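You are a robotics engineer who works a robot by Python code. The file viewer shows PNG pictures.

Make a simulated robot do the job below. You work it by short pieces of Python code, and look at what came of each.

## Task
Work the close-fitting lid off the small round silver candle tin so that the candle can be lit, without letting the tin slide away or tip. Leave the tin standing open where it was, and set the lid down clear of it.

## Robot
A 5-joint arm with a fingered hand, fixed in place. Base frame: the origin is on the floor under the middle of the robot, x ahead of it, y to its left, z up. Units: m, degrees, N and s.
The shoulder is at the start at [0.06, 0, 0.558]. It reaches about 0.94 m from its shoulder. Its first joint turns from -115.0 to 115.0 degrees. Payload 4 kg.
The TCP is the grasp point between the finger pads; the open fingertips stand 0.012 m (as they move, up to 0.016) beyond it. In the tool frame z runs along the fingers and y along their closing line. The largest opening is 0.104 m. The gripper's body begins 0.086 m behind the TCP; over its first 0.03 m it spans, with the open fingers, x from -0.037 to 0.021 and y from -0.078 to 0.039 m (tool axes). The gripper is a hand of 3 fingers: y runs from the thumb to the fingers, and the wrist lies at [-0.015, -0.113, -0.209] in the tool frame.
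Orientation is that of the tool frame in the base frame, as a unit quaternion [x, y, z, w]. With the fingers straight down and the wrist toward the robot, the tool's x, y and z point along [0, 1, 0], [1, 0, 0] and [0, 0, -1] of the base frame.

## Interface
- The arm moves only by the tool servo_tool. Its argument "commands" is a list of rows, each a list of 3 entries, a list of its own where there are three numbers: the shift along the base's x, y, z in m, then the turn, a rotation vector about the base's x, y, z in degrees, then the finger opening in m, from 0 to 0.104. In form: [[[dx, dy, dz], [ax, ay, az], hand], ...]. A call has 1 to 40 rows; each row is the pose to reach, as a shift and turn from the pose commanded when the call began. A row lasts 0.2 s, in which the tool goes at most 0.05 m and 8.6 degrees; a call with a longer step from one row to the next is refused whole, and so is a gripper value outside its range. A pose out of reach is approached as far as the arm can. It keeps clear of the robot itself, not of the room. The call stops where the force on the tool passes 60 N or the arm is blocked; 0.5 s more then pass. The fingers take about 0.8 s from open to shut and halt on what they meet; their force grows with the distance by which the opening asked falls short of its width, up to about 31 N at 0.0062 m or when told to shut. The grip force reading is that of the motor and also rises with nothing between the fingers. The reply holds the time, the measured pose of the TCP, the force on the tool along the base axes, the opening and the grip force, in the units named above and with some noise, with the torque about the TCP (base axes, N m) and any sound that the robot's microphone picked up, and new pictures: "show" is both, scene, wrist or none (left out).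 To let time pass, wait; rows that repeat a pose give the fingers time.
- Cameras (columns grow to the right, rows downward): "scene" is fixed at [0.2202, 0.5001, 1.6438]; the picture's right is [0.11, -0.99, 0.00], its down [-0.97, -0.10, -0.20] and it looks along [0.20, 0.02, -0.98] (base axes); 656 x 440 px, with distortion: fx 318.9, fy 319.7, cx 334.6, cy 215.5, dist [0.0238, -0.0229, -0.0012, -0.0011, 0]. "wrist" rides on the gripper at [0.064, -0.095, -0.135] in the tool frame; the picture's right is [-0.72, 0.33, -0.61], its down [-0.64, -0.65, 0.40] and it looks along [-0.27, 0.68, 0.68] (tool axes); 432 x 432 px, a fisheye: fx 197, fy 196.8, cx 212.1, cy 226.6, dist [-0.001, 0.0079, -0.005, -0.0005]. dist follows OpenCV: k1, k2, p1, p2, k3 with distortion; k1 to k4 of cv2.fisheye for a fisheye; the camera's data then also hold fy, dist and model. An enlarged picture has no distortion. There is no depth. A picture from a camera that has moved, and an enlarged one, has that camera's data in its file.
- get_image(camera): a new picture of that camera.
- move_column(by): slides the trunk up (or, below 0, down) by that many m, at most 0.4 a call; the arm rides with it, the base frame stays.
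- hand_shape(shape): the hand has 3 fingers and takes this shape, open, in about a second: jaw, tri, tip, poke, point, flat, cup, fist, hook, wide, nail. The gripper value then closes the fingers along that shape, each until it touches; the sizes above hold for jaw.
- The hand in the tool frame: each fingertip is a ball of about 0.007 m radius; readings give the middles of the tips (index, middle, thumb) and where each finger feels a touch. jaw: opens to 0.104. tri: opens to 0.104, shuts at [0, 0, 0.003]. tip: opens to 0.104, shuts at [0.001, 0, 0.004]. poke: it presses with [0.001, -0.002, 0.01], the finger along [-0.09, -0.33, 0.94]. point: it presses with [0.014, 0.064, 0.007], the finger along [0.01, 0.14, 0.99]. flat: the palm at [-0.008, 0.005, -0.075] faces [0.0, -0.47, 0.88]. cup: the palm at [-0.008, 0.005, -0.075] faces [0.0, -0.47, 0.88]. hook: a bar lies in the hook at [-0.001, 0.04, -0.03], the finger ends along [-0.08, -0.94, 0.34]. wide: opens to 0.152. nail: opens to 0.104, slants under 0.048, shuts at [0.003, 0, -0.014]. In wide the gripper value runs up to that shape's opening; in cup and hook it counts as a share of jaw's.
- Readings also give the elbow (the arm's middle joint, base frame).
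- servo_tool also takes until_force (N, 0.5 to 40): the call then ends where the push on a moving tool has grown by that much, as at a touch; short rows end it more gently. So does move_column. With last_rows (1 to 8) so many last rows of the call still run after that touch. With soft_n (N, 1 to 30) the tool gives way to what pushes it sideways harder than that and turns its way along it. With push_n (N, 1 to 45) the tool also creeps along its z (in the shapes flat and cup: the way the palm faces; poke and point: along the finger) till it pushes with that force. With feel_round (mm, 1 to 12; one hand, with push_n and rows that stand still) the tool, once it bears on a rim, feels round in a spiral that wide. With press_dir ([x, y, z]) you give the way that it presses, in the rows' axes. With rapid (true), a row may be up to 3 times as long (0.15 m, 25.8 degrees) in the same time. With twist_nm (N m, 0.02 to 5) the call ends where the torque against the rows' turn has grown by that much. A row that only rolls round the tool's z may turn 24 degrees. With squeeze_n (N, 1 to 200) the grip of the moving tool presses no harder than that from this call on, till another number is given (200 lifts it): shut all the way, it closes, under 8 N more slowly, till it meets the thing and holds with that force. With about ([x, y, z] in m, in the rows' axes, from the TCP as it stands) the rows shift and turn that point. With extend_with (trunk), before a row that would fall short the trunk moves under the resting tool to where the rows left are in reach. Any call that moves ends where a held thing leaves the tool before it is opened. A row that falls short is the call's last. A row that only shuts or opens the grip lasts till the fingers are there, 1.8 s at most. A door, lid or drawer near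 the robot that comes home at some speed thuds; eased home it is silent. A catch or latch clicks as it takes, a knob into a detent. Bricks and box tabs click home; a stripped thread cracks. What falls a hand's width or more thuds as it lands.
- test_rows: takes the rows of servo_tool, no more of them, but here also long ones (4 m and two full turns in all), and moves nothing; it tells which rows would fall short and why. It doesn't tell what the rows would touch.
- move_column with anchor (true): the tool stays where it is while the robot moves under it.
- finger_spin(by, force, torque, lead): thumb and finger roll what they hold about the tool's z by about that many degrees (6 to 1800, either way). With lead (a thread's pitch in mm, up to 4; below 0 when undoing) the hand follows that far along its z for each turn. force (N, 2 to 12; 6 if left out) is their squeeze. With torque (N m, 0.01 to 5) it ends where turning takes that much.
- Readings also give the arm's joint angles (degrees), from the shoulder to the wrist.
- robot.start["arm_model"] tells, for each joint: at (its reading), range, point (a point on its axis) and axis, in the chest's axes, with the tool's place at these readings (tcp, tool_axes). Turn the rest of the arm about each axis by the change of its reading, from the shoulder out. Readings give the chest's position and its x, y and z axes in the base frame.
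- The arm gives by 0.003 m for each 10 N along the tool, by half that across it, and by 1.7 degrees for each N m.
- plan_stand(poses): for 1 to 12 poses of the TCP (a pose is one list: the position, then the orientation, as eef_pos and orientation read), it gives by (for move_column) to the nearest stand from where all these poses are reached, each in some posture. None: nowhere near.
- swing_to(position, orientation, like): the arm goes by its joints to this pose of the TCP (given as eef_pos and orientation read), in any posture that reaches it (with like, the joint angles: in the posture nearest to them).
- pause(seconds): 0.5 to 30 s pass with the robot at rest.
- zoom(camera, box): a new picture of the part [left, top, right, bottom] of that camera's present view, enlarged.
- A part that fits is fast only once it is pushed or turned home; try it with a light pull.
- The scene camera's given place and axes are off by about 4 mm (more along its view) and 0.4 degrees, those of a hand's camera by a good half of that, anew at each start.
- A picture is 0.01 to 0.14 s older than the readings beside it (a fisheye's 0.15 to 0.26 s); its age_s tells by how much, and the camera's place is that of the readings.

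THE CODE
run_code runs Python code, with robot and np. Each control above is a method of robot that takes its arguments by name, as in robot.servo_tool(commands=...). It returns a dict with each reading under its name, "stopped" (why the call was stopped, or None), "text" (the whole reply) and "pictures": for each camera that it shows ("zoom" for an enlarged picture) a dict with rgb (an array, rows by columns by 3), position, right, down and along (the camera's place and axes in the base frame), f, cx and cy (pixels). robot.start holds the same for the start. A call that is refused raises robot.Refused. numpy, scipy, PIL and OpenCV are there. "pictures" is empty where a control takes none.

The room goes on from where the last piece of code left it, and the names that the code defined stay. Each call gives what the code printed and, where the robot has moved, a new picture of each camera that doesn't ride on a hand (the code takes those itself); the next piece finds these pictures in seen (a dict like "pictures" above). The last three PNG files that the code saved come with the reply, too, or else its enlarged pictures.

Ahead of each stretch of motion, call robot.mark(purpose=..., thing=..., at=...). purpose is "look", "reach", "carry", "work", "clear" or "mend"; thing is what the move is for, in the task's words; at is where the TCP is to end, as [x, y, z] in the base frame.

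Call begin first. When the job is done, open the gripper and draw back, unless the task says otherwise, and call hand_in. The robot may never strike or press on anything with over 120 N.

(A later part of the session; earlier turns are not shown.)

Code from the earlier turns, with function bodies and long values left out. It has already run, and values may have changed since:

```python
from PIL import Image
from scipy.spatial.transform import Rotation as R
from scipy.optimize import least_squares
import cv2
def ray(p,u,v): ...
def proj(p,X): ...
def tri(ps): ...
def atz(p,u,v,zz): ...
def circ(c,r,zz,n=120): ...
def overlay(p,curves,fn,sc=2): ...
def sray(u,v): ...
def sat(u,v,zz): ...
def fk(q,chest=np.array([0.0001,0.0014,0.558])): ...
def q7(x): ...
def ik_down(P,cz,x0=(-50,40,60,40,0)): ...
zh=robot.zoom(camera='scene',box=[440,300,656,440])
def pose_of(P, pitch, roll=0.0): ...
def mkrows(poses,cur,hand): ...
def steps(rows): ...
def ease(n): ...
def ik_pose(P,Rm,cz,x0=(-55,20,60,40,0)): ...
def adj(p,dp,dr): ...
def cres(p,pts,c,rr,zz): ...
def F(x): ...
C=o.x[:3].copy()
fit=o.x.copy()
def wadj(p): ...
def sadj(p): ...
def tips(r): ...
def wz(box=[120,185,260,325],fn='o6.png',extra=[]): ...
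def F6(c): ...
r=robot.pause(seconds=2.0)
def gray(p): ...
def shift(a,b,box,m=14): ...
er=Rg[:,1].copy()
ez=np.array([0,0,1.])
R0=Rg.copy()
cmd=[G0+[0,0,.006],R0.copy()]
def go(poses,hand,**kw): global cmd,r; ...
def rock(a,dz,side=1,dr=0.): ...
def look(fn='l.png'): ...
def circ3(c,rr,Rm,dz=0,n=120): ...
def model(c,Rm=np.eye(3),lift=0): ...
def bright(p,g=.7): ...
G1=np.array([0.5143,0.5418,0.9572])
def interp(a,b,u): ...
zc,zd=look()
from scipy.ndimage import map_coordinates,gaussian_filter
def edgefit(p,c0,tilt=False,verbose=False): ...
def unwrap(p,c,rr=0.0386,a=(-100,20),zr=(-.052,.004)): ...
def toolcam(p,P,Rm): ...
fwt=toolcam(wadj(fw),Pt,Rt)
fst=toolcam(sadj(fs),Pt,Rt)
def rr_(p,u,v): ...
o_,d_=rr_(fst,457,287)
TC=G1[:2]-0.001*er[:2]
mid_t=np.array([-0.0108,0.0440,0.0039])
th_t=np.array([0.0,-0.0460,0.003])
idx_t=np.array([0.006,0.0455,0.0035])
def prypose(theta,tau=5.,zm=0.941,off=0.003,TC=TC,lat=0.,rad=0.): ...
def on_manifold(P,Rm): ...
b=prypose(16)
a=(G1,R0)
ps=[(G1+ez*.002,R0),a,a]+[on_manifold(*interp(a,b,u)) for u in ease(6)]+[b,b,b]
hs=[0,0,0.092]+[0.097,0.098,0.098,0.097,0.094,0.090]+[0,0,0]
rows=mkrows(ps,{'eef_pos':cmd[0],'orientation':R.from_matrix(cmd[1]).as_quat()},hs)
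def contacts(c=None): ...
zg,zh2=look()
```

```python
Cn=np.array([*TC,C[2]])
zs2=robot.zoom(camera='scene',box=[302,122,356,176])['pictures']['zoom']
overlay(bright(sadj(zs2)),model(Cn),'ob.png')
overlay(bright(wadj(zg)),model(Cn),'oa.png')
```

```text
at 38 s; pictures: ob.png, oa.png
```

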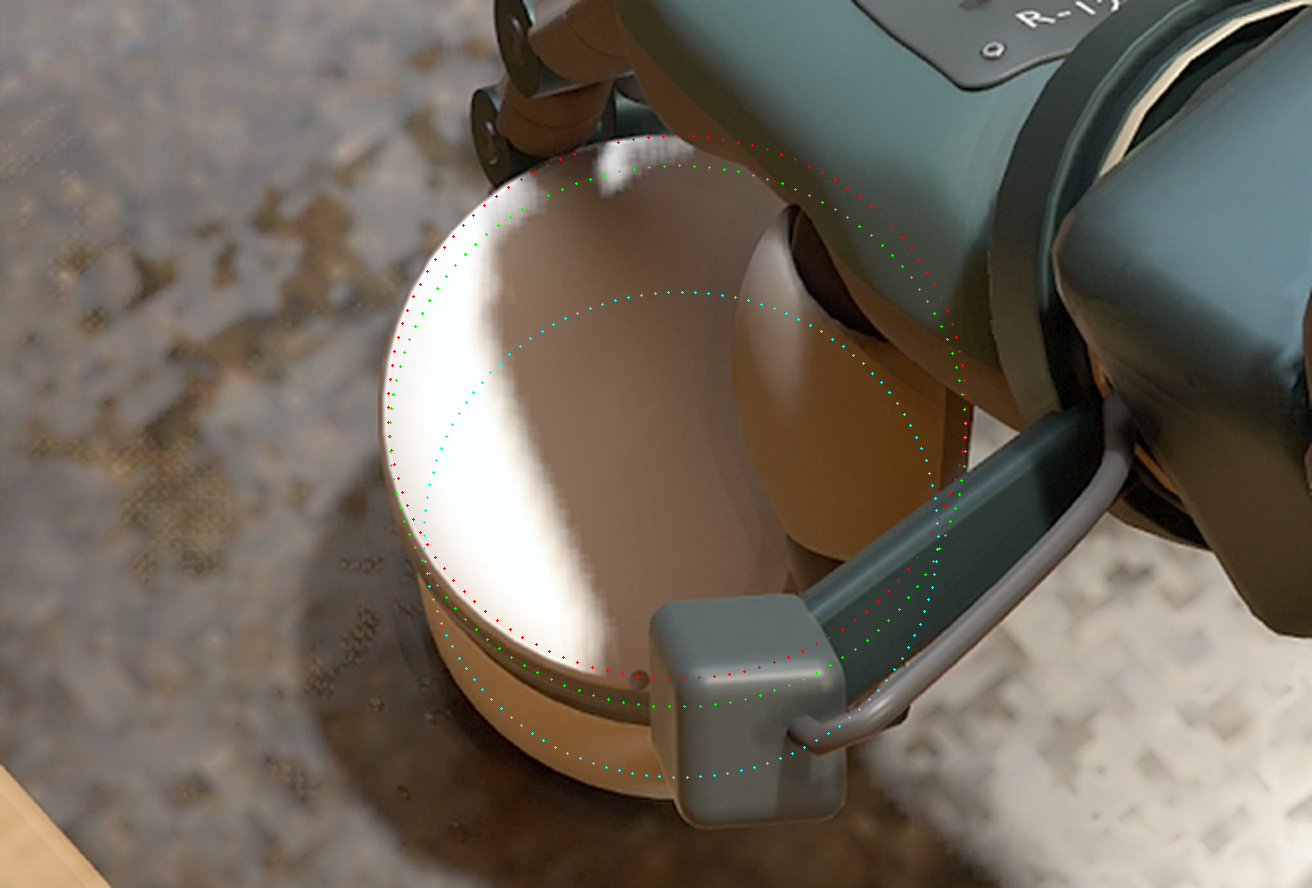

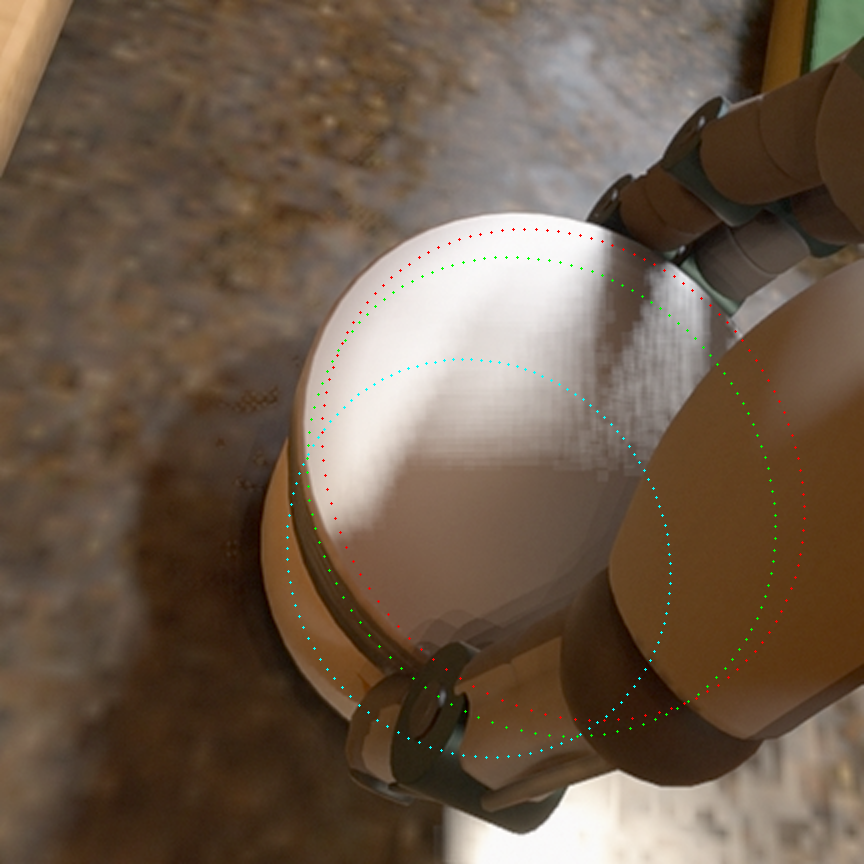

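```python
def pres(p,pts,c,Rm,rr,dz):
    n=Rm[:,2];o0=c+n*dz;out=[]
    for u,v in pts:
        o_,d=rr_(p,u,v);Q=o_+d*((o0-o_)@n)/(d@n);e=Q-o0;L=np.linalg.norm(e);e/=L
        out.append((L-rr)/np.sqrt(1+((e@d)/(d@n))**2)/.0005)
    return out
S_=sadj(zs2);W_=wadj(zg)
ts=[(660,135),(580,148),(510,182),(440,245),(395,325),(383,410),(395,490),(430,560),(490,620),(560,665),(630,688),(740,168)]
ks=[(470,645),(540,692),(620,720)];bs=[(440,655),(500,735),(580,782),(660,797)]
tw=[(515,212),(440,222),(370,265),(320,335),(303,420),(312,490),(345,560),(400,630),(600,225),(680,268),(735,330)]
kw=[(288,460),(298,530),(335,610),(385,672)];bw=[(262,530),(272,605),(305,675),(345,715)]
def FL(x):
    Rm=R.from_rotvec([x[3],x[4],0]).as_matrix();c=x[:3]
    return np.array(pres(S_,ts,c,Rm,fit[3],0)+pres(W_,tw,c,Rm,fit[3],0)+pres(S_,ks,c,Rm,fit[3]+.0004,-fit[4])+pres(W_,kw,c,Rm,fit[3]+.0004,-fit[4]))
oL=least_squares(FL,np.r_[Cn,0,0],x_scale=[.001]*3+[.02]*2);print(oL.x[:3].round(4),np.degrees(oL.x[3:]).round(1),FL(oL.x).round(1))
print('lid normal',R.from_rotvec([*oL.x[3:],0]).apply(ez).round(3))
def FB(x): return np.array(pres(S_,bs,np.r_[x,C[2]],np.eye(3),.0386,-.0435)+pres(W_,bw,np.r_[x,C[2]],np.eye(3),.0386,-.0435))
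oB=least_squares(FB,TC);print('body',oB.x.round(4),FB(oB.x).round(1))
print('cam in tool',R.from_quat(r['orientation']).inv().apply(zg['position']-r['eef_pos']))
print((np.array(r['eef_pos'])+R.from_quat(r['orientation']).apply(np.array(r['touch']))).round(4))
```

```text
[0.5096 0.5414 0.9645] [4.8 1.7] [ 2.7  1.8  0.4 -0.6 -0.8 -1.3 -0.8 -0.5 -0.9  0.2  1.  -3.2 -1.2 -0.1
  0.4  1.4  1.3  0.6 -1.4 -2.7 -0.2  0.8 -0.3  0.7  1.1  1.9 -0.1 -0.1
 -0.5 -0.2]
lid normal [ 0.029 -0.083  0.996]
body [0.5098 0.5419] [-1.2 -0.2  0.3  0.2  1.4  0.2  0.  -0.9]
cam in tool [ 0.06634298 -0.0936842  -0.1358416 ]
[[0.5486 0.5658 0.9554]
 [0.5481 0.5478 0.9411]
 [0.4777 0.5231 0.9537]]
at 38 s; pictures: none, as the robot has not moved
```

```python
TC2=np.array([0.5103,0.5413])
R2=pose_of(np.r_[TC2,.96],90);G2=np.r_[TC2,0.9595]+R2[:,0]*0.001
a=(cmd[0].copy(),cmd[1].copy());b=(G2,R2)
ps=[a,a,a]+[on_manifold(*interp(a,b,u)) for u in ease(6)]
hs=[0.074,0.081,0.089,0.097,0.098,0.098,0.098,0.098,0.094]
robot.mark(purpose='reach',thing='loosened lid of the candle tin',at=list(map(float,G2)))
go(ps,hs)
zi=robot.zoom(camera='wrist',box=[120,185,260,325])['pictures']['zoom']
zj=robot.zoom(camera='scene',box=[302,122,356,176])['pictures']['zoom']
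Cn=np.r_[TC2,C[2]]
overlay(bright(sadj(zj)),model(Cn),'ob.png')
overlay(bright(wadj(zi)),model(Cn),'oa.png')
Image.fromarray(np.hstack([unwrap(zi,Cn),unwrap(zc,[.5135,.5408,.958])])).save('u.png')
```

```text
t: 40.8
eef_pos: [0.5105, 0.541, 0.959]
orientation: [0.351, 0.936, -0.001, -0.001]
force: [-0.3, 0.8, -0.4]
moment: [0.0, -0.02, -0.01]
finger_gap: 0.0946
gripper_force: 0.0
shape: jaw
fingertips: [[0.0062, 0.0506, 0.0055], [-0.011, 0.0541, 0.0046], [-0.0005, -0.0553, 0.0025]]
joint angles: [-49.0, 37.5, 0.0, 63.8, 0.0, 41.9, 0.2]
elbow: [0.2152, 0.1767, 1.2033]
joints allow a turn about the tool's z of: [0.0, 0.0]
trunk travel left (down, up): [-0.469, 0.521]
chest position: [0.0011, -0.0001, 0.9552]
chest axes: [[1.0, 0.0, -0.0001], [0.0, 1.0, -0.0003], [0.0001, 0.0003, 1.0]]
F r,x,z 0.4 0.8 -0.4  M about x,r -0.01 -0.02
at 41 s; pictures: scene, ob.png, oa.png, u.png
```

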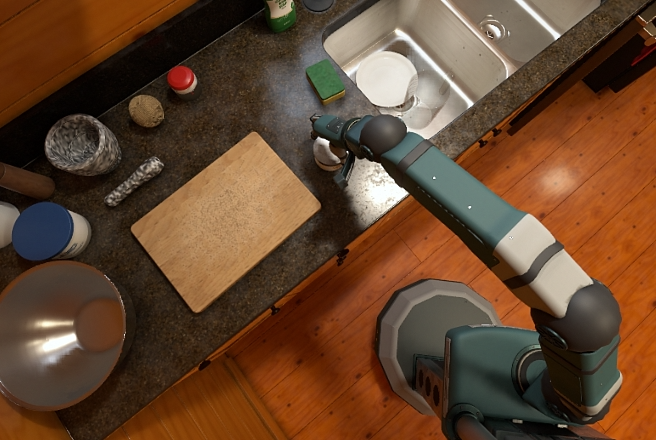

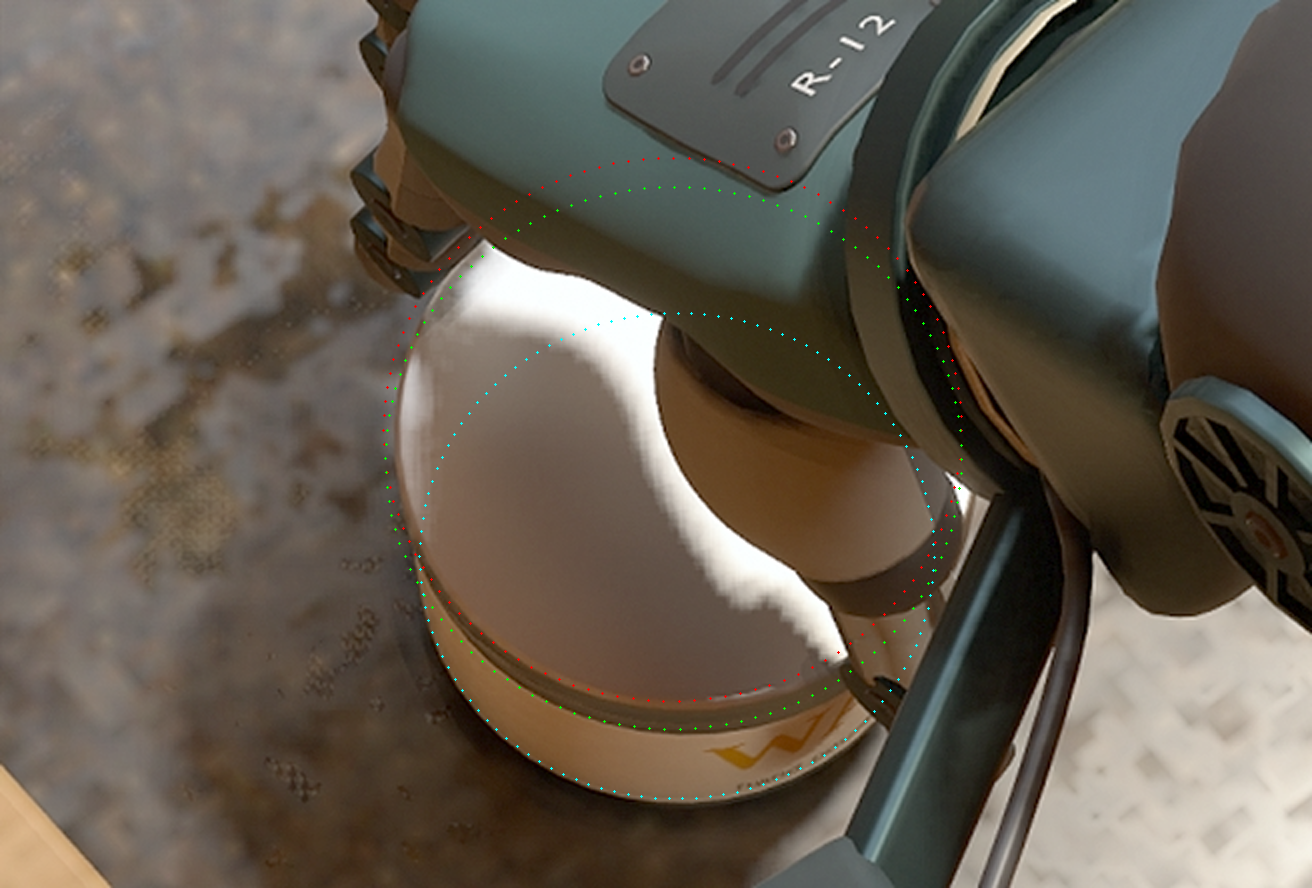

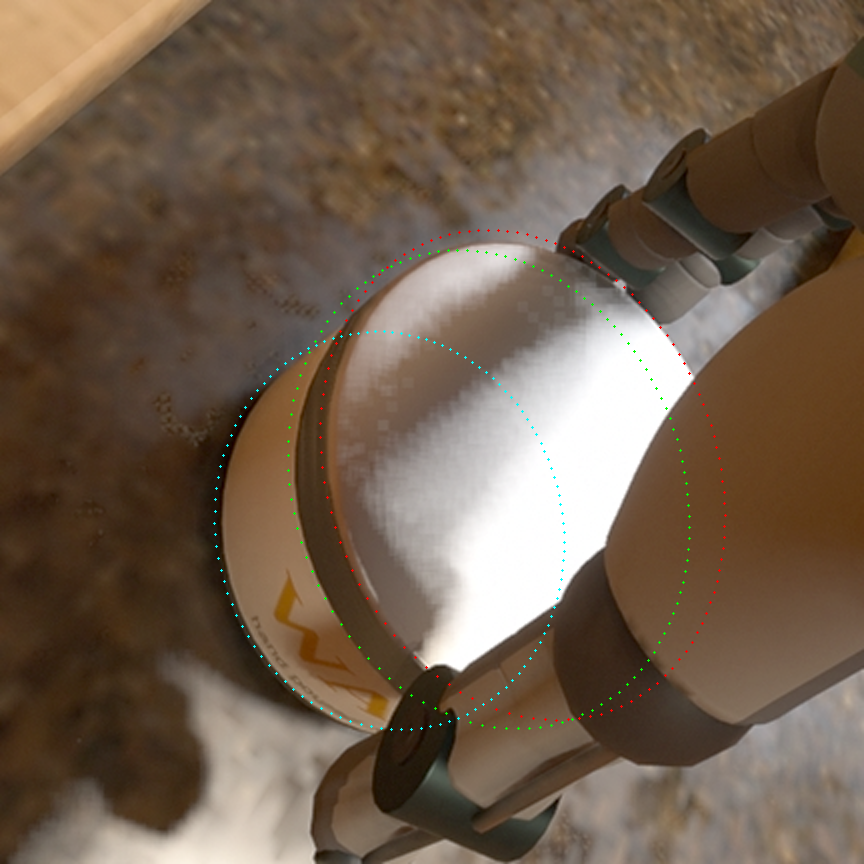

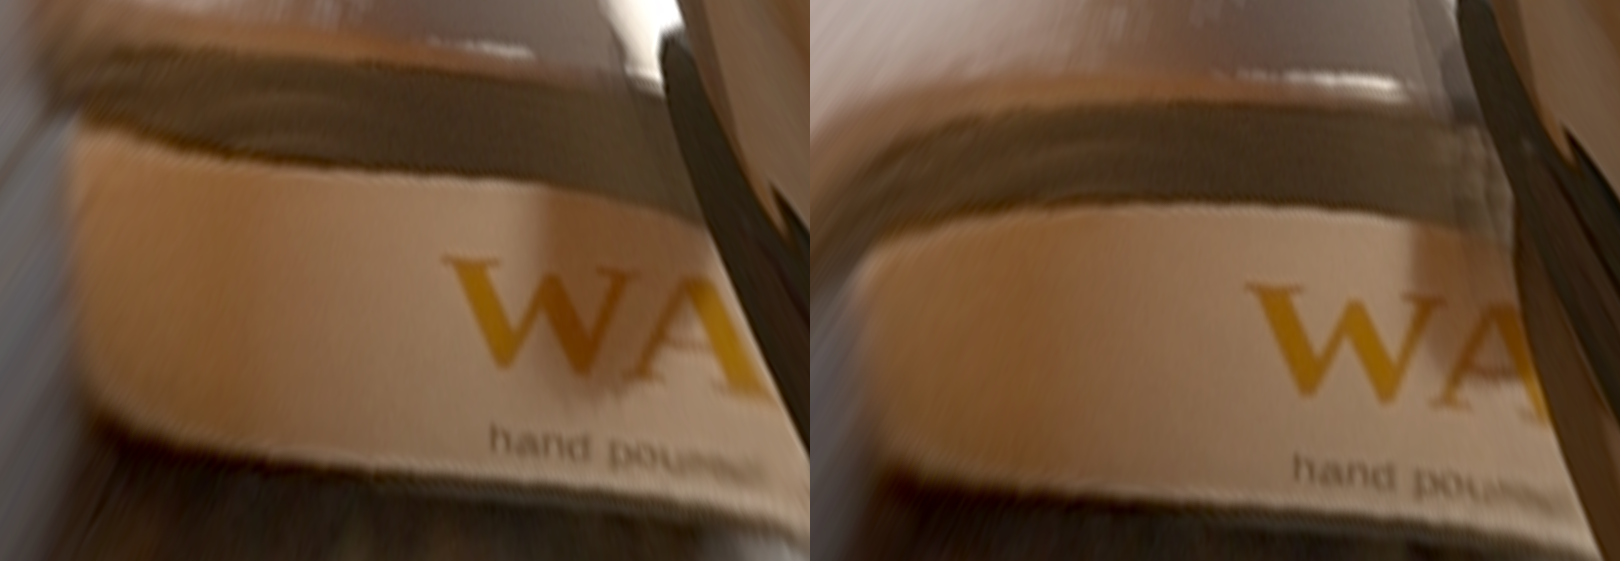

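```python
G3=G2+np.array([0.0005,-0.0015,-0.002])
go([(G3,R2)]*4,[0.087,0,0,0],squeeze_n=4)
contacts(G3[:2])
robot.mark(purpose='work',thing='loosened lid of the candle tin',at=list(map(float,G3+ez*.007)))
go([(G3+ez*h,R2) for h in (.001,.003,.005,.007,.007,.007,.007)],0.0)
zk,zl=look()
```

```text
t: 42.3
eef_pos: [0.5108, 0.5403, 0.9588]
orientation: [0.351, 0.936, -0.001, -0.001]
force: [0.5, -0.3, 0.7]
mean force: [0.01, -0.15, 0.12]
moment: [0.0, 0.01, 0.02]
finger_gap: 0.0866
gripper_force: 4.0
shape: jaw
fingertips: [[0.0058, 0.0526, 0.005], [-0.0107, 0.0468, 0.0047], [0.0003, -0.0461, 0.0036]]
touch: [-, [-0.0113, 0.0415, 0.004], [0.0003, -0.0402, 0.0017]]
joint angles: [-48.9, 37.3, 0.0, 64.4, 0.0, 41.5, 0.2]
elbow: [0.2158, 0.178, 1.2061]
joints allow a turn about the tool's z of: [0.0, 0.0]
trunk travel left (down, up): [-0.469, 0.521]
chest position: [0.001, -0.0001, 0.9553]
chest axes: [[1.0, 0.0, 0.0], [0.0, 1.0, -0.0002], [0.0, 0.0002, 1.0]]
F r,x,z -0.1 -0.1 0.12  M about x,r 0.01 0.01
idx tip z 0.9537 rad 0.0532
mid tip z 0.9540 rad 0.0485 | touch z 0.9547 rad 0.0435
thumb tip z 0.9553 rad 0.0457 | touch z 0.9572 rad 0.0398
t: 43.8
eef_pos: [0.5109, 0.542, 0.9649]
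orientation: [0.351, 0.936, -0.001, -0.001]
force: [-0.7, -0.2, 0.3]
mean force: [-0.11, 0.3, 0.38]
moment: [0.02, -0.01, 0.0]
finger_gap: 0.0866
gripper_force: 4.2
shape: jaw
fingertips: [[0.0058, 0.0526, 0.005], [-0.0107, 0.0468, 0.0047], [0.0003, -0.0461, 0.0036]]
touch: [-, [-0.0107, 0.0414, 0.0037], [0.0, -0.0393, 0.0015]]
joint angles: [-49.0, 37.3, 0.0, 63.4, 0.0, 42.5, 0.2]
elbow: [0.2169, 0.178, 1.2037]
joints allow a turn about the tool's z of: [0.0, 0.0]
trunk travel left (down, up): [-0.469, 0.521]
chest position: [0.001, -0.0001, 0.9552]
chest axes: [[1.0, 0.0, 0.0], [0.0, 1.0, -0.0002], [0.0, 0.0002, 1.0]]
F r,x,z 0.2 0.3 0.38  M about x,r -0.02 0.01
at 44 s; pictures: scene, l.png
```

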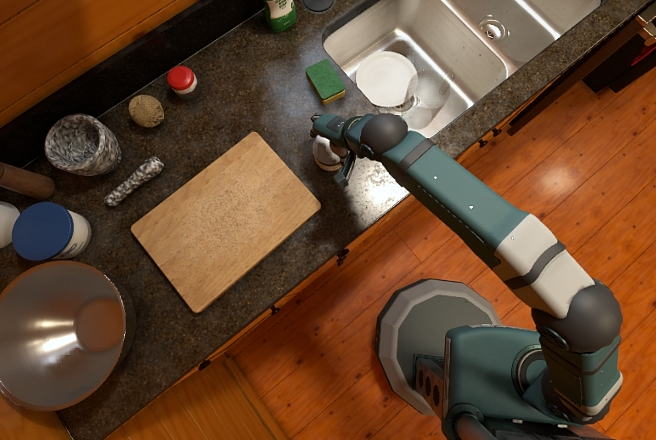

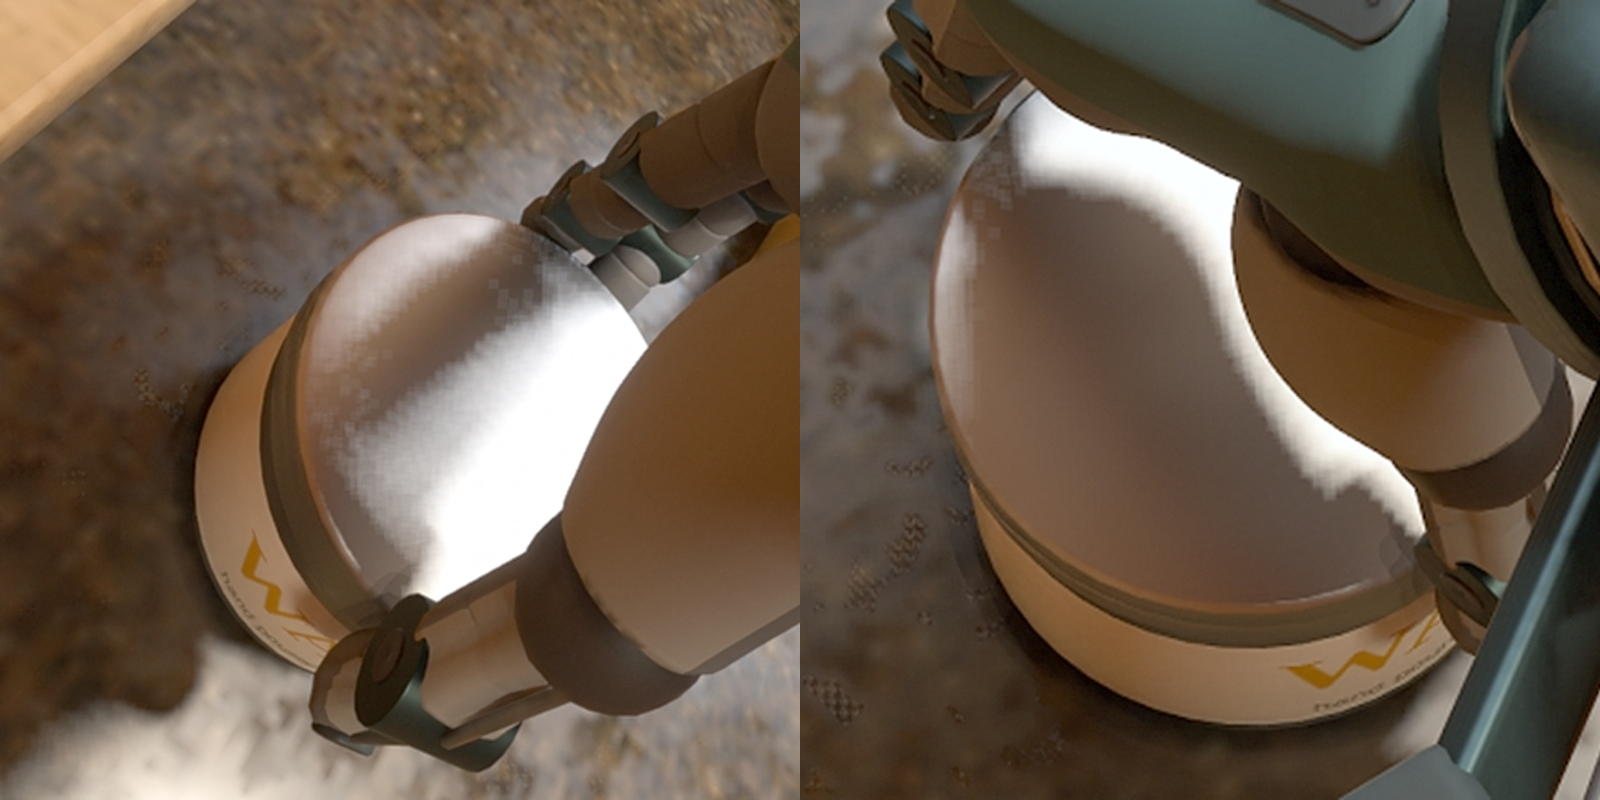

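```python
robot.mark(purpose='carry',thing='lid of the candle tin',at=[0.485,0.41,0.923])
go([(G3+ez*h,R2) for h in (.009,.014,.022,.029,.032)],0.0,squeeze_n=7)
zk,zl=look()
```

```text
t: 45.2
eef_pos: [0.5108, 0.541, 0.99]
orientation: [0.351, 0.936, -0.001, -0.001]
force: [0.6, -0.5, 0.7]
moment: [-0.02, 0.0, 0.0]
finger_gap: 0.0823
gripper_force: 7.5
shape: jaw
fingertips: [[0.0055, 0.0485, 0.0049], [-0.0114, 0.0461, 0.0041], [0.0, -0.0451, 0.0028]]
touch: [[0.0057, 0.0424, -0.0033], [-0.0106, 0.0413, 0.0038], [0.0005, -0.0395, 0.0031]]
joint angles: [-49.0, 37.0, 0.0, 59.7, 0.0, 46.4, 0.2]
elbow: [0.2151, 0.1797, 1.2022]
joints allow a turn about the tool's z of: [0.0, 0.0]
trunk travel left (down, up): [-0.469, 0.521]
chest position: [0.001, -0.0001, 0.9552]
chest axes: [[1.0, 0.0, 0.0], [0.0, 1.0, -0.0002], [0.0, 0.0002, 1.0]]
F r,x,z 0.0 -0.8 0.7  M about x,r 0.02 -0.01
at 45 s; pictures: scene, l.png
```

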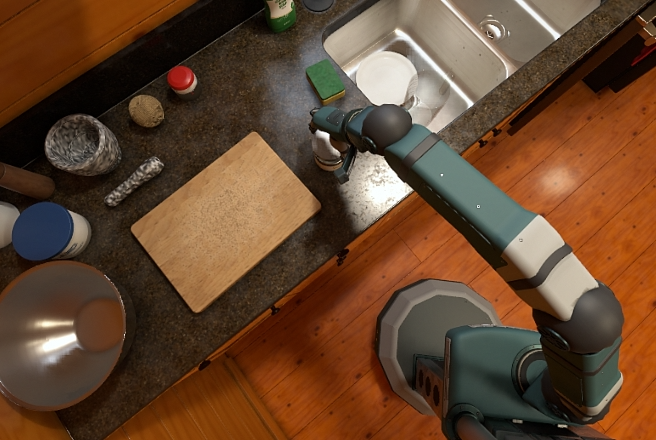

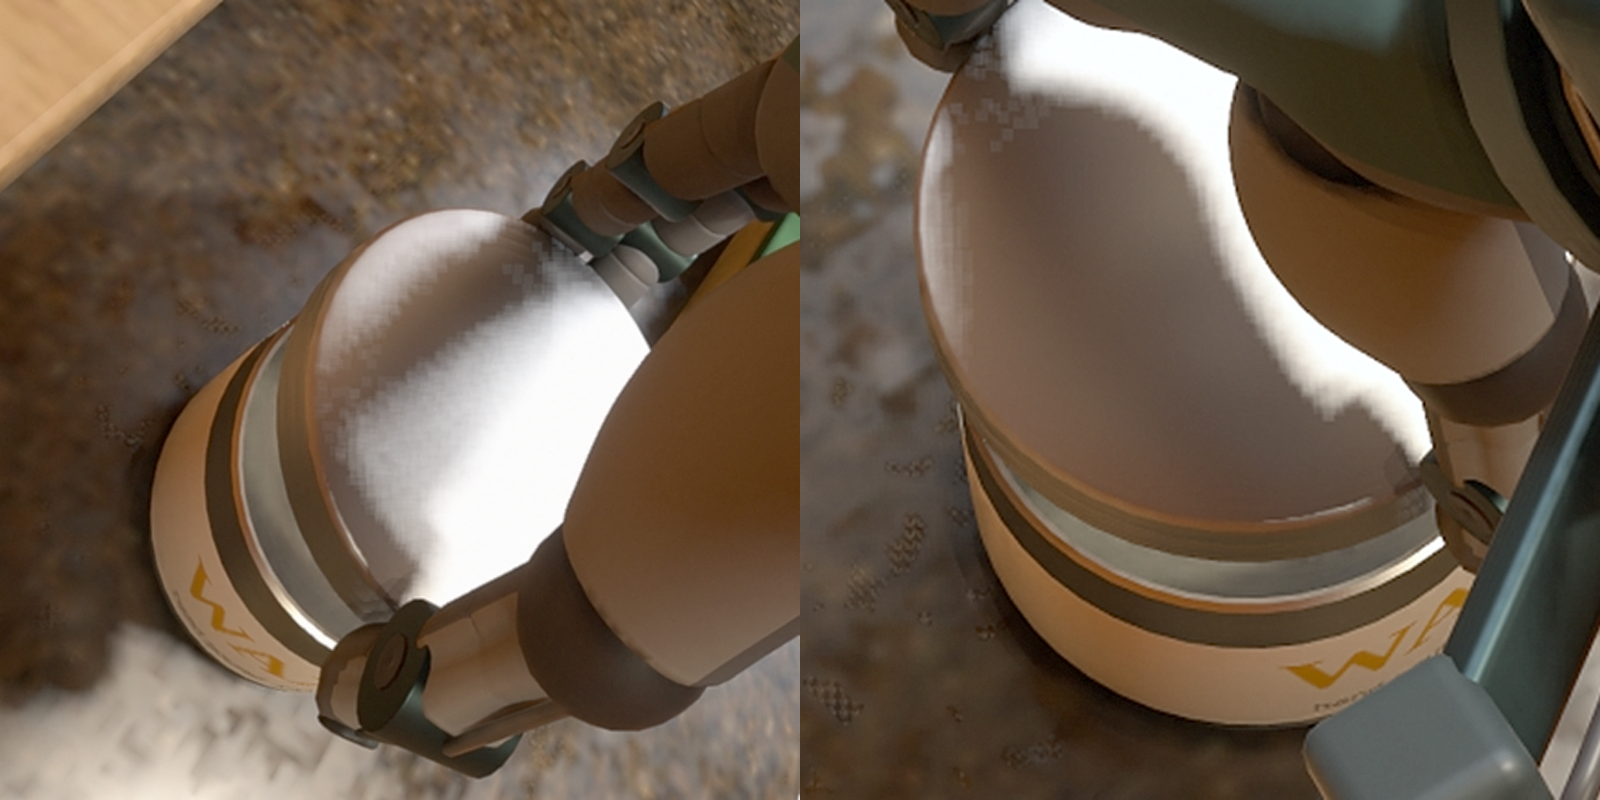

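```python
Pa=cmd[0].copy();Pd=np.array([0.485,0.41,0.931])
fs_=[.05,.18,.37,.57,.75,.88,.96,1,1];zs_=[.991,.992,.992,.989,.981,.968,.952,.939,.931]
ps=[]
for f_,z_ in zip(fs_,zs_):
    P=np.r_[Pa[:2]+(Pd[:2]-Pa[:2])*f_,z_];ps.append((P,pose_of(P,90)))
rows=mkrows(ps,{'eef_pos':cmd[0],'orientation':R.from_matrix(cmd[1]).as_quat()},0.0);print(steps(rows))
t=robot.test_rows(commands=rows)['text'];print(t)
assert 'every row' in t
go(ps,0.0)
Rd=cmd[1].copy()
go([(np.r_[Pd[:2],z_],Rd) for z_ in (.928,.926,.9245,.923,.922,.921,.920,.919)],0.0,until_force=1.5)
zk=robot.zoom(camera='wrist',box=[90,150,280,340])['pictures']['zoom']
Image.fromarray(bright(zk)['rgb']).resize((864,864),Image.LANCZOS).save('l.png')
```

```text
(array([0.007, 0.017, 0.025, 0.027, 0.025, 0.022, 0.019, 0.014, 0.008]), array([0.3, 0.7, 1.1, 1.3, 1.2, 0.9, 0.6, 0.3, 0. ]))
every row is in reach
fingertips at the last pose, as now bent (base frame): [[0.517, 0.447, 0.926], [0.527, 0.432, 0.927], [0.452, 0.379, 0.928]]
t: 47.4
eef_pos: [0.4844, 0.4102, 0.9317]
orientation: [0.4, 0.916, -0.004, 0.001]
force: [-0.3, 0.2, 0.2]
moment: [0.0, 0.01, -0.01]
finger_gap: 0.0829
gripper_force: 6.3
shape: jaw
fingertips: [[0.0055, 0.0485, 0.0049], [-0.0114, 0.0461, 0.0041], [-0.0004, -0.0453, 0.0036]]
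touch: [[0.0063, 0.0422, -0.0036], [-0.0108, 0.0405, 0.0039], [0.0004, -0.0393, 0.0035]]
joint angles: [-42.5, 18.6, 0.0, 97.8, 0.0, 26.8, -0.3]
elbow: [0.1658, 0.1, 1.2666]
joints allow a turn about the tool's z of: [0.0, 0.0]
trunk travel left (down, up): [-0.469, 0.521]
chest position: [0.001, -0.0002, 0.9553]
chest axes: [[1.0, 0.0, 0.0], [0.0, 1.0, -0.0001], [0.0, 0.0001, 1.0]]
F r,x,z -0.0 0.4 0.2  M about x,r 0.01 0.01
t: 48.6
eef_pos: [0.4865, 0.4097, 0.9269]
orientation: [0.4, 0.916, -0.003, 0.001]
force: [-0.4, -0.3, 0.5]
moment: [0.07, -0.02, -0.01]
finger_gap: 0.0832
gripper_force: 7.3
shape: jaw
fingertips: [[0.007, 0.049, 0.0063], [-0.0114, 0.0461, 0.0041], [0.0, -0.0462, 0.0031]]
touch: [[0.0068, 0.0429, 0.0009], [-0.0099, 0.0419, 0.0043], [-0.0003, -0.0399, 0.003]]
joint angles: [-42.4, 18.9, 0.0, 98.2, 0.0, 26.1, -0.3]
elbow: [0.1673, 0.1011, 1.2674]
joints allow a turn about the tool's z of: [0.0, 0.0]
trunk travel left (down, up): [-0.469, 0.521]
chest position: [0.001, -0.0002, 0.9552]
chest axes: [[1.0, 0.0, 0.0], [0.0, 1.0, -0.0001], [0.0, 0.0001, 1.0]]
stopped in row 4: the force on the tool changed by as much as was asked; the commanded pose now lies on the row's line, as far along as the tool got
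F r,x,z -0.5 0.1 0.5  M about x,r -0.07 0.03
at 49 s; pictures: scene, l.png
```

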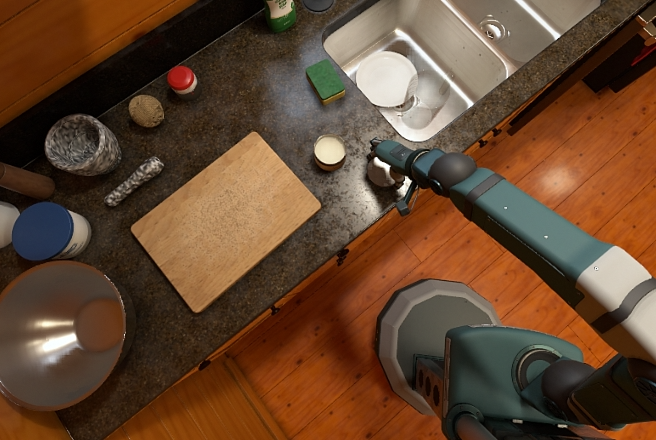

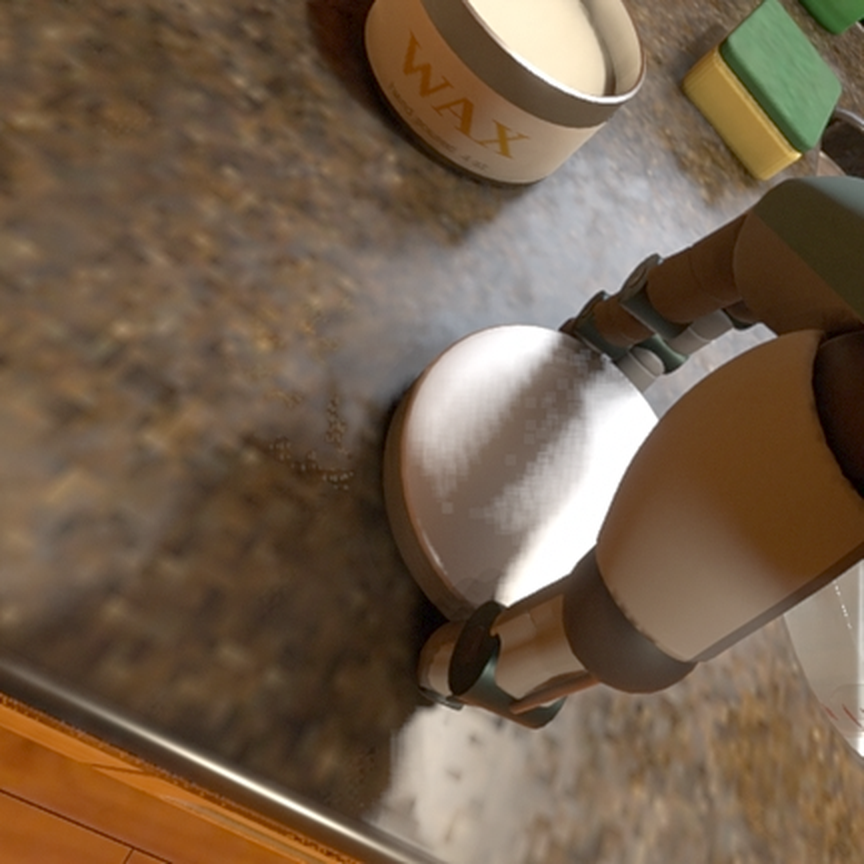

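```python
zm=robot.zoom(camera='wrist',box=[140,250,220,330])['pictures']['zoom']
zn=robot.zoom(camera='scene',box=[360,145,414,199])['pictures']['zoom']
print(zm['position'],R.from_quat(r['orientation']).inv().apply(zm['position']-r['eef_pos']))
print('tcp from cam',zm['position']-R.from_quat(r['orientation']).apply([.064,-.095,-.135]))
Image.fromarray(np.hstack([cv2.resize(bright(zm,.5)['rgb'],(800,800),interpolation=cv2.INTER_CUBIC),cv2.resize(bright(zn,.6)['rgb'][:,106:550],(800,800),interpolation=cv2.INTER_CUBIC)])).save('l.png')
# counter height from the counter's grain, matched between the scene and wrist views
def ortho(p,c,zz,half=.03,n=150):
    xs=np.linspace(-half,half,n);A,B=np.meshgrid(xs,xs)
    q=proj(p,np.c_[c[0]+A.ravel(),c[1]+B.ravel(),np.full(A.size,zz)]).astype(np.float32)
    g=cv2.remap(np.log(gray(p)+5),q[:,0].reshape(A.shape),q[:,1].reshape(A.shape),cv2.INTER_LINEAR)
    return gaussian_filter(g,1.5)-gaussian_filter(g,10)
zo=robot.zoom(camera='scene',box=[315,140,395,220])['pictures']['zoom']
for c in ([.44,.49],[.41,.46]):
    print(c,[(round(zz,3),round(float(np.corrcoef(ortho(wadj(zk),c,zz).ravel(),ortho(sadj(zo),c,zz).ravel())[0,1]),2)) for zz in np.arange(.905,.922,.002)])
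```

```text
[0.3724 0.394  1.0631] [ 0.06546108 -0.09500255 -0.13603346]
tcp from cam [0.48550563 0.41077645 0.92792727]
[0.44, 0.49] [(np.float64(0.905), -0.05), (np.float64(0.907), 0.06), (np.float64(0.909), 0.21), (np.float64(0.911), 0.3), (np.float64(0.913), 0.25), (np.float64(0.915), 0.13), (np.float64(0.917), 0.06), (np.float64(0.919), 0.06), (np.float64(0.921), 0.05)]
[0.41, 0.46] [(np.float64(0.905), 0.04), (np.float64(0.907), 0.05), (np.float64(0.909), 0.06), (np.float64(0.911), 0.06), (np.float64(0.913), 0.06), (np.float64(0.915), 0.06), (np.float64(0.917), 0.05), (np.float64(0.919), 0.04), (np.float64(0.921), 0.04)]
at 49 s; pictures: l.png
```

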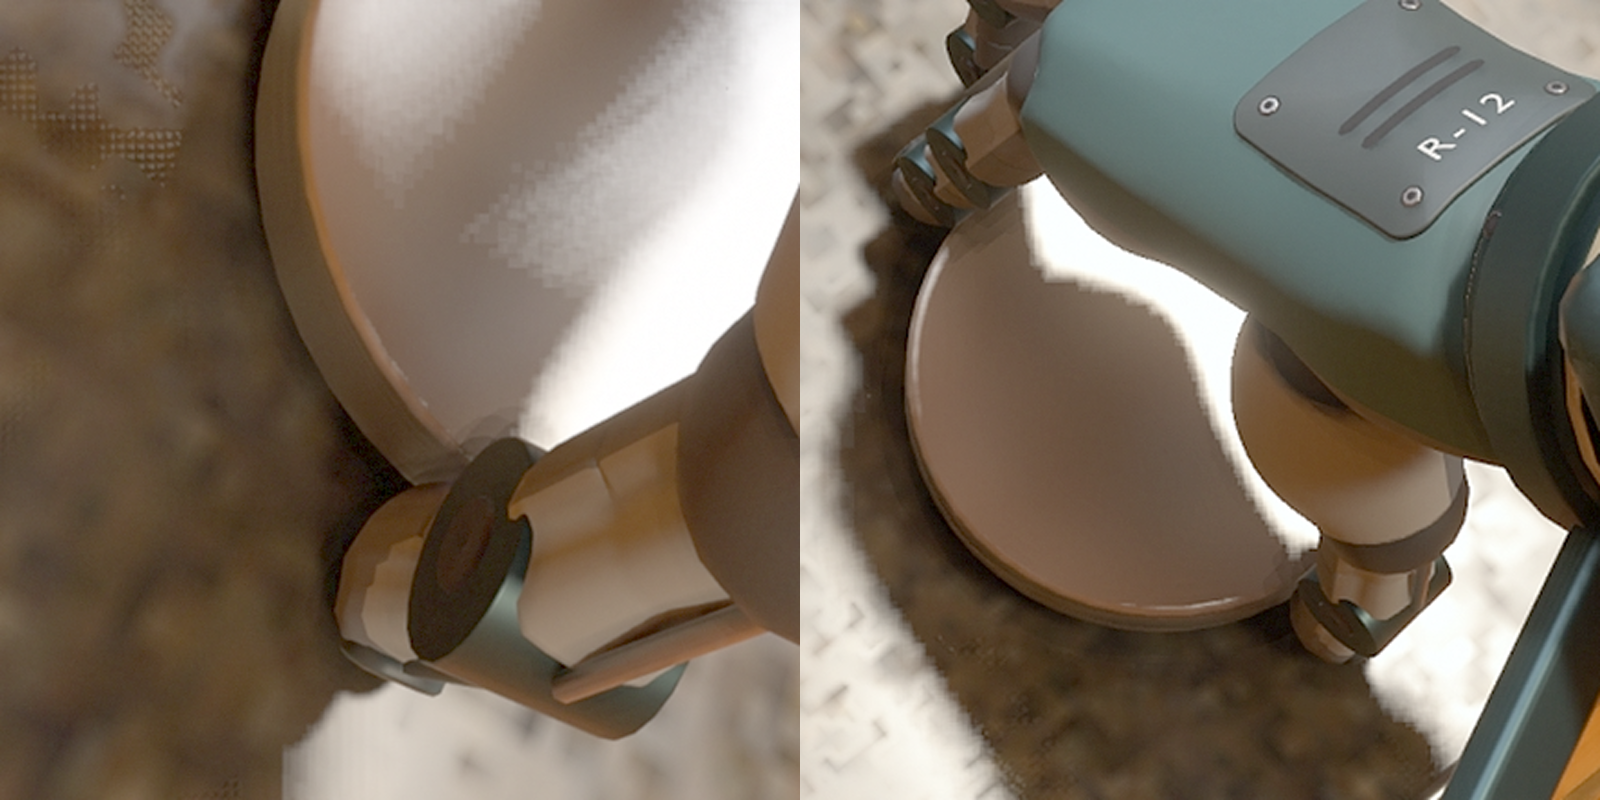

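```python
P1=cmd[0].copy();e1=Rd[:,1];x1=Rd[:,0];cmd[1]=Rd.copy()
def lay(a,dz=0):
    piv=P1+0.048*e1-0.014*ez;Q=R.from_rotvec(x1*np.radians(-a));return (piv+Q.apply(P1-piv)+dz*ez,Q.as_matrix()@Rd)
go([lay(1.2,-.0003),lay(2.5,-.0005),lay(2.5,-.0005)],0.0)
Pe=np.array([0.40,0.335,1.07])
robot.mark(purpose='clear',thing='lid of the candle tin',at=list(map(float,Pe)))
a=lay(2.5,-.0005);ps=[a,(a[0]+ez*.001,a[1])];hs=[0.090,0.099]
for f_,z_ in zip([0,0,.08,.25,.48,.72,.9,1],[.931,.947,.973,1.002,1.028,1.05,1.064,1.07]):
    P=np.r_[a[0][:2]+(Pe[:2]-a[0][:2])*f_,z_];ps.append((P,pose_of(P,87.5-10*f_)));hs.append(0.104)
rows=mkrows(ps,{'eef_pos':cmd[0],'orientation':R.from_matrix(cmd[1]).as_quat()},hs);print(steps(rows))
t=robot.test_rows(commands=rows)['text'];print(t)
assert 'every row' in t
go(ps,hs)
zp=robot.zoom(camera='scene',box=[295,115,415,205])['pictures']['zoom']
Cl=np.array([0.4865,0.4105,0.9225])
overlay(bright(sadj(zp),.85),[(circ(C,.0386,C[2]-.001),(255,0,0))],'ob.png')
w=robot.get_image(camera='wrist')['pictures']['wrist'];Image.fromarray(w['rgb']).resize((864,864),Image.LANCZOS).save('w.png')
```

```text
t: 49.4
eef_pos: [0.4861, 0.4096, 0.9271]
orientation: [0.404, 0.914, 0.015, 0.006]
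force: [1.2, 0.4, 7.1]
moment: [-0.2, 0.25, 0.06]
finger_gap: 0.0824
gripper_force: 7.3
shape: jaw
fingertips: [[0.0062, 0.048, 0.0061], [-0.0114, 0.0461, 0.0041], [-0.0005, -0.0453, 0.0027]]
touch: [[0.0066, 0.0426, -0.0015], [-0.0105, 0.0408, 0.004], [0.0012, -0.0461, 0.0079]]
joint angles: [-42.4, 18.0, 0.0, 100.3, 0.0, 22.9, 0.2]
elbow: [0.1622, 0.0981, 1.2679]
joints allow a turn about the tool's z of: [0.0, 0.0]
trunk travel left (down, up): [-0.469, 0.521]
chest position: [0.0008, -0.0004, 0.9554]
chest axes: [[1.0, 0.0, 0.0002], [0.0, 1.0, 0.0001], [-0.0002, -0.0001, 1.0]]
F r,x,z 1.1 -0.6 7.1  M about x,r 0.32 0.06
(array([0.   , 0.001, 0.006, 0.016, 0.028, 0.035, 0.037, 0.035, 0.025,
       0.013]), array([0. , 0. , 0.1, 0. , 0.8, 1.7, 2.3, 2.4, 1.8, 1. ]))
every row is in reach
fingertips at the last pose, as now bent (base frame): [[0.431, 0.373, 1.074], [0.44, 0.358, 1.076], [0.367, 0.304, 1.057]]
t: 52.7
eef_pos: [0.3986, 0.3339, 1.0697]
orientation: [0.399, 0.911, 0.099, 0.042]
force: [0.9, 0.2, 0.6]
moment: [0.02, -0.01, 0.0]
finger_gap: 0.1009
gripper_force: 0.0
shape: jaw
fingertips: [[0.006, 0.0556, 0.0038], [-0.0116, 0.0587, 0.004], [-0.0005, -0.0589, 0.0021]]
joint angles: [-42.7, -11.9, 0.0, 115.3, 0.0, 27.3, 0.1]
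elbow: [0.037, -0.023, 1.2958]
joints allow a turn about the tool's z of: [0.0, 0.0]
trunk travel left (down, up): [-0.469, 0.521]
chest position: [0.0011, -0.0001, 0.9552]
chest axes: [[1.0, 0.0, -0.0001], [0.0, 1.0, -0.0002], [0.0001, 0.0002, 1.0]]
F r,x,z 0.7 -0.5 0.6  M about x,r -0.02 0.01
at 53 s; pictures: scene, ob.png, w.png
```

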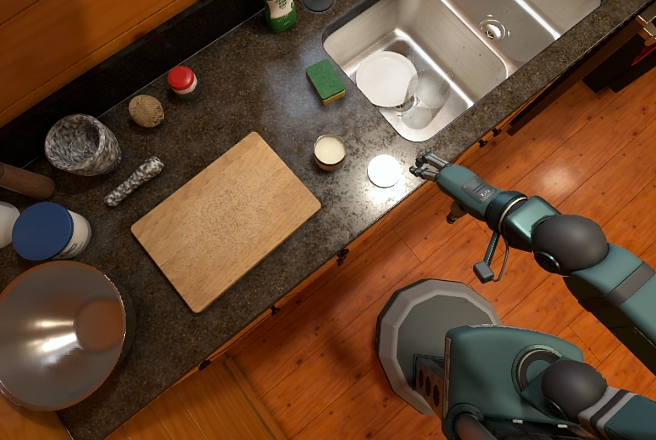

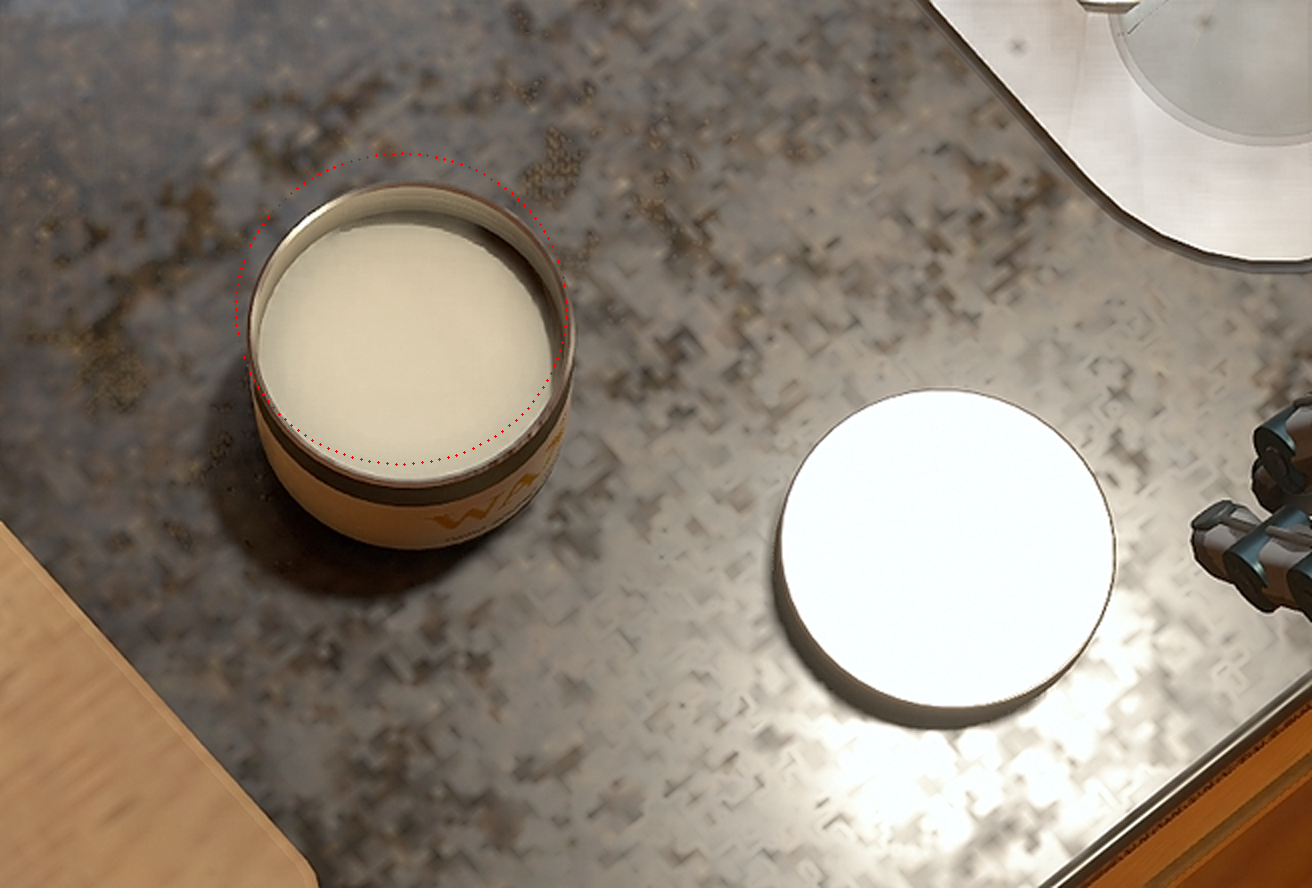

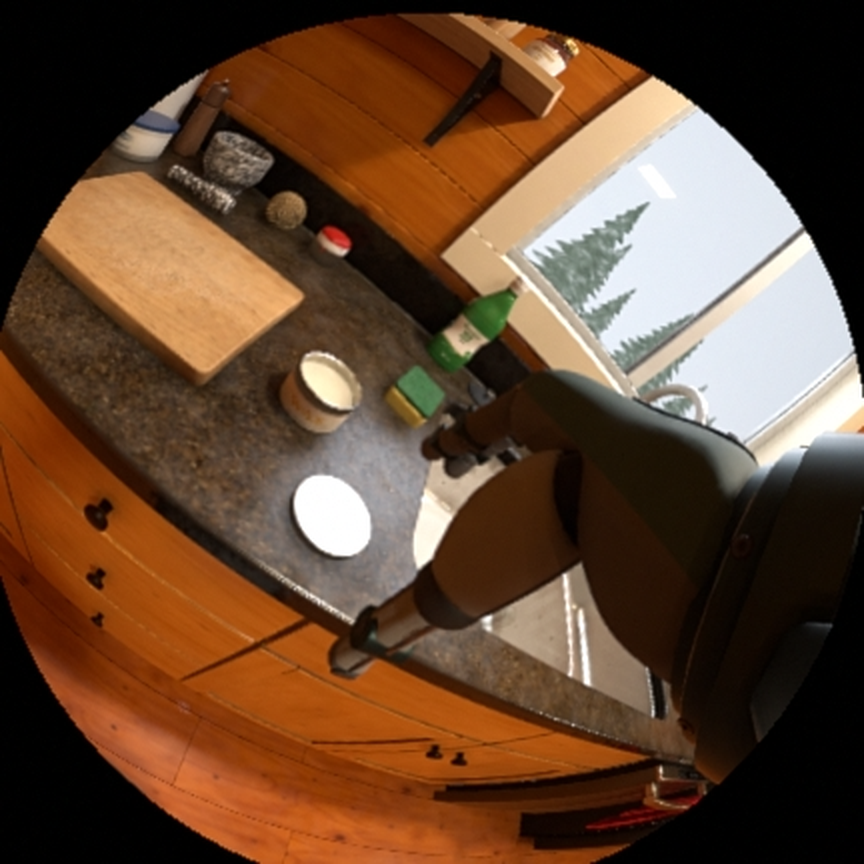

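Request:
hand_in()

```text
Handed in.
```

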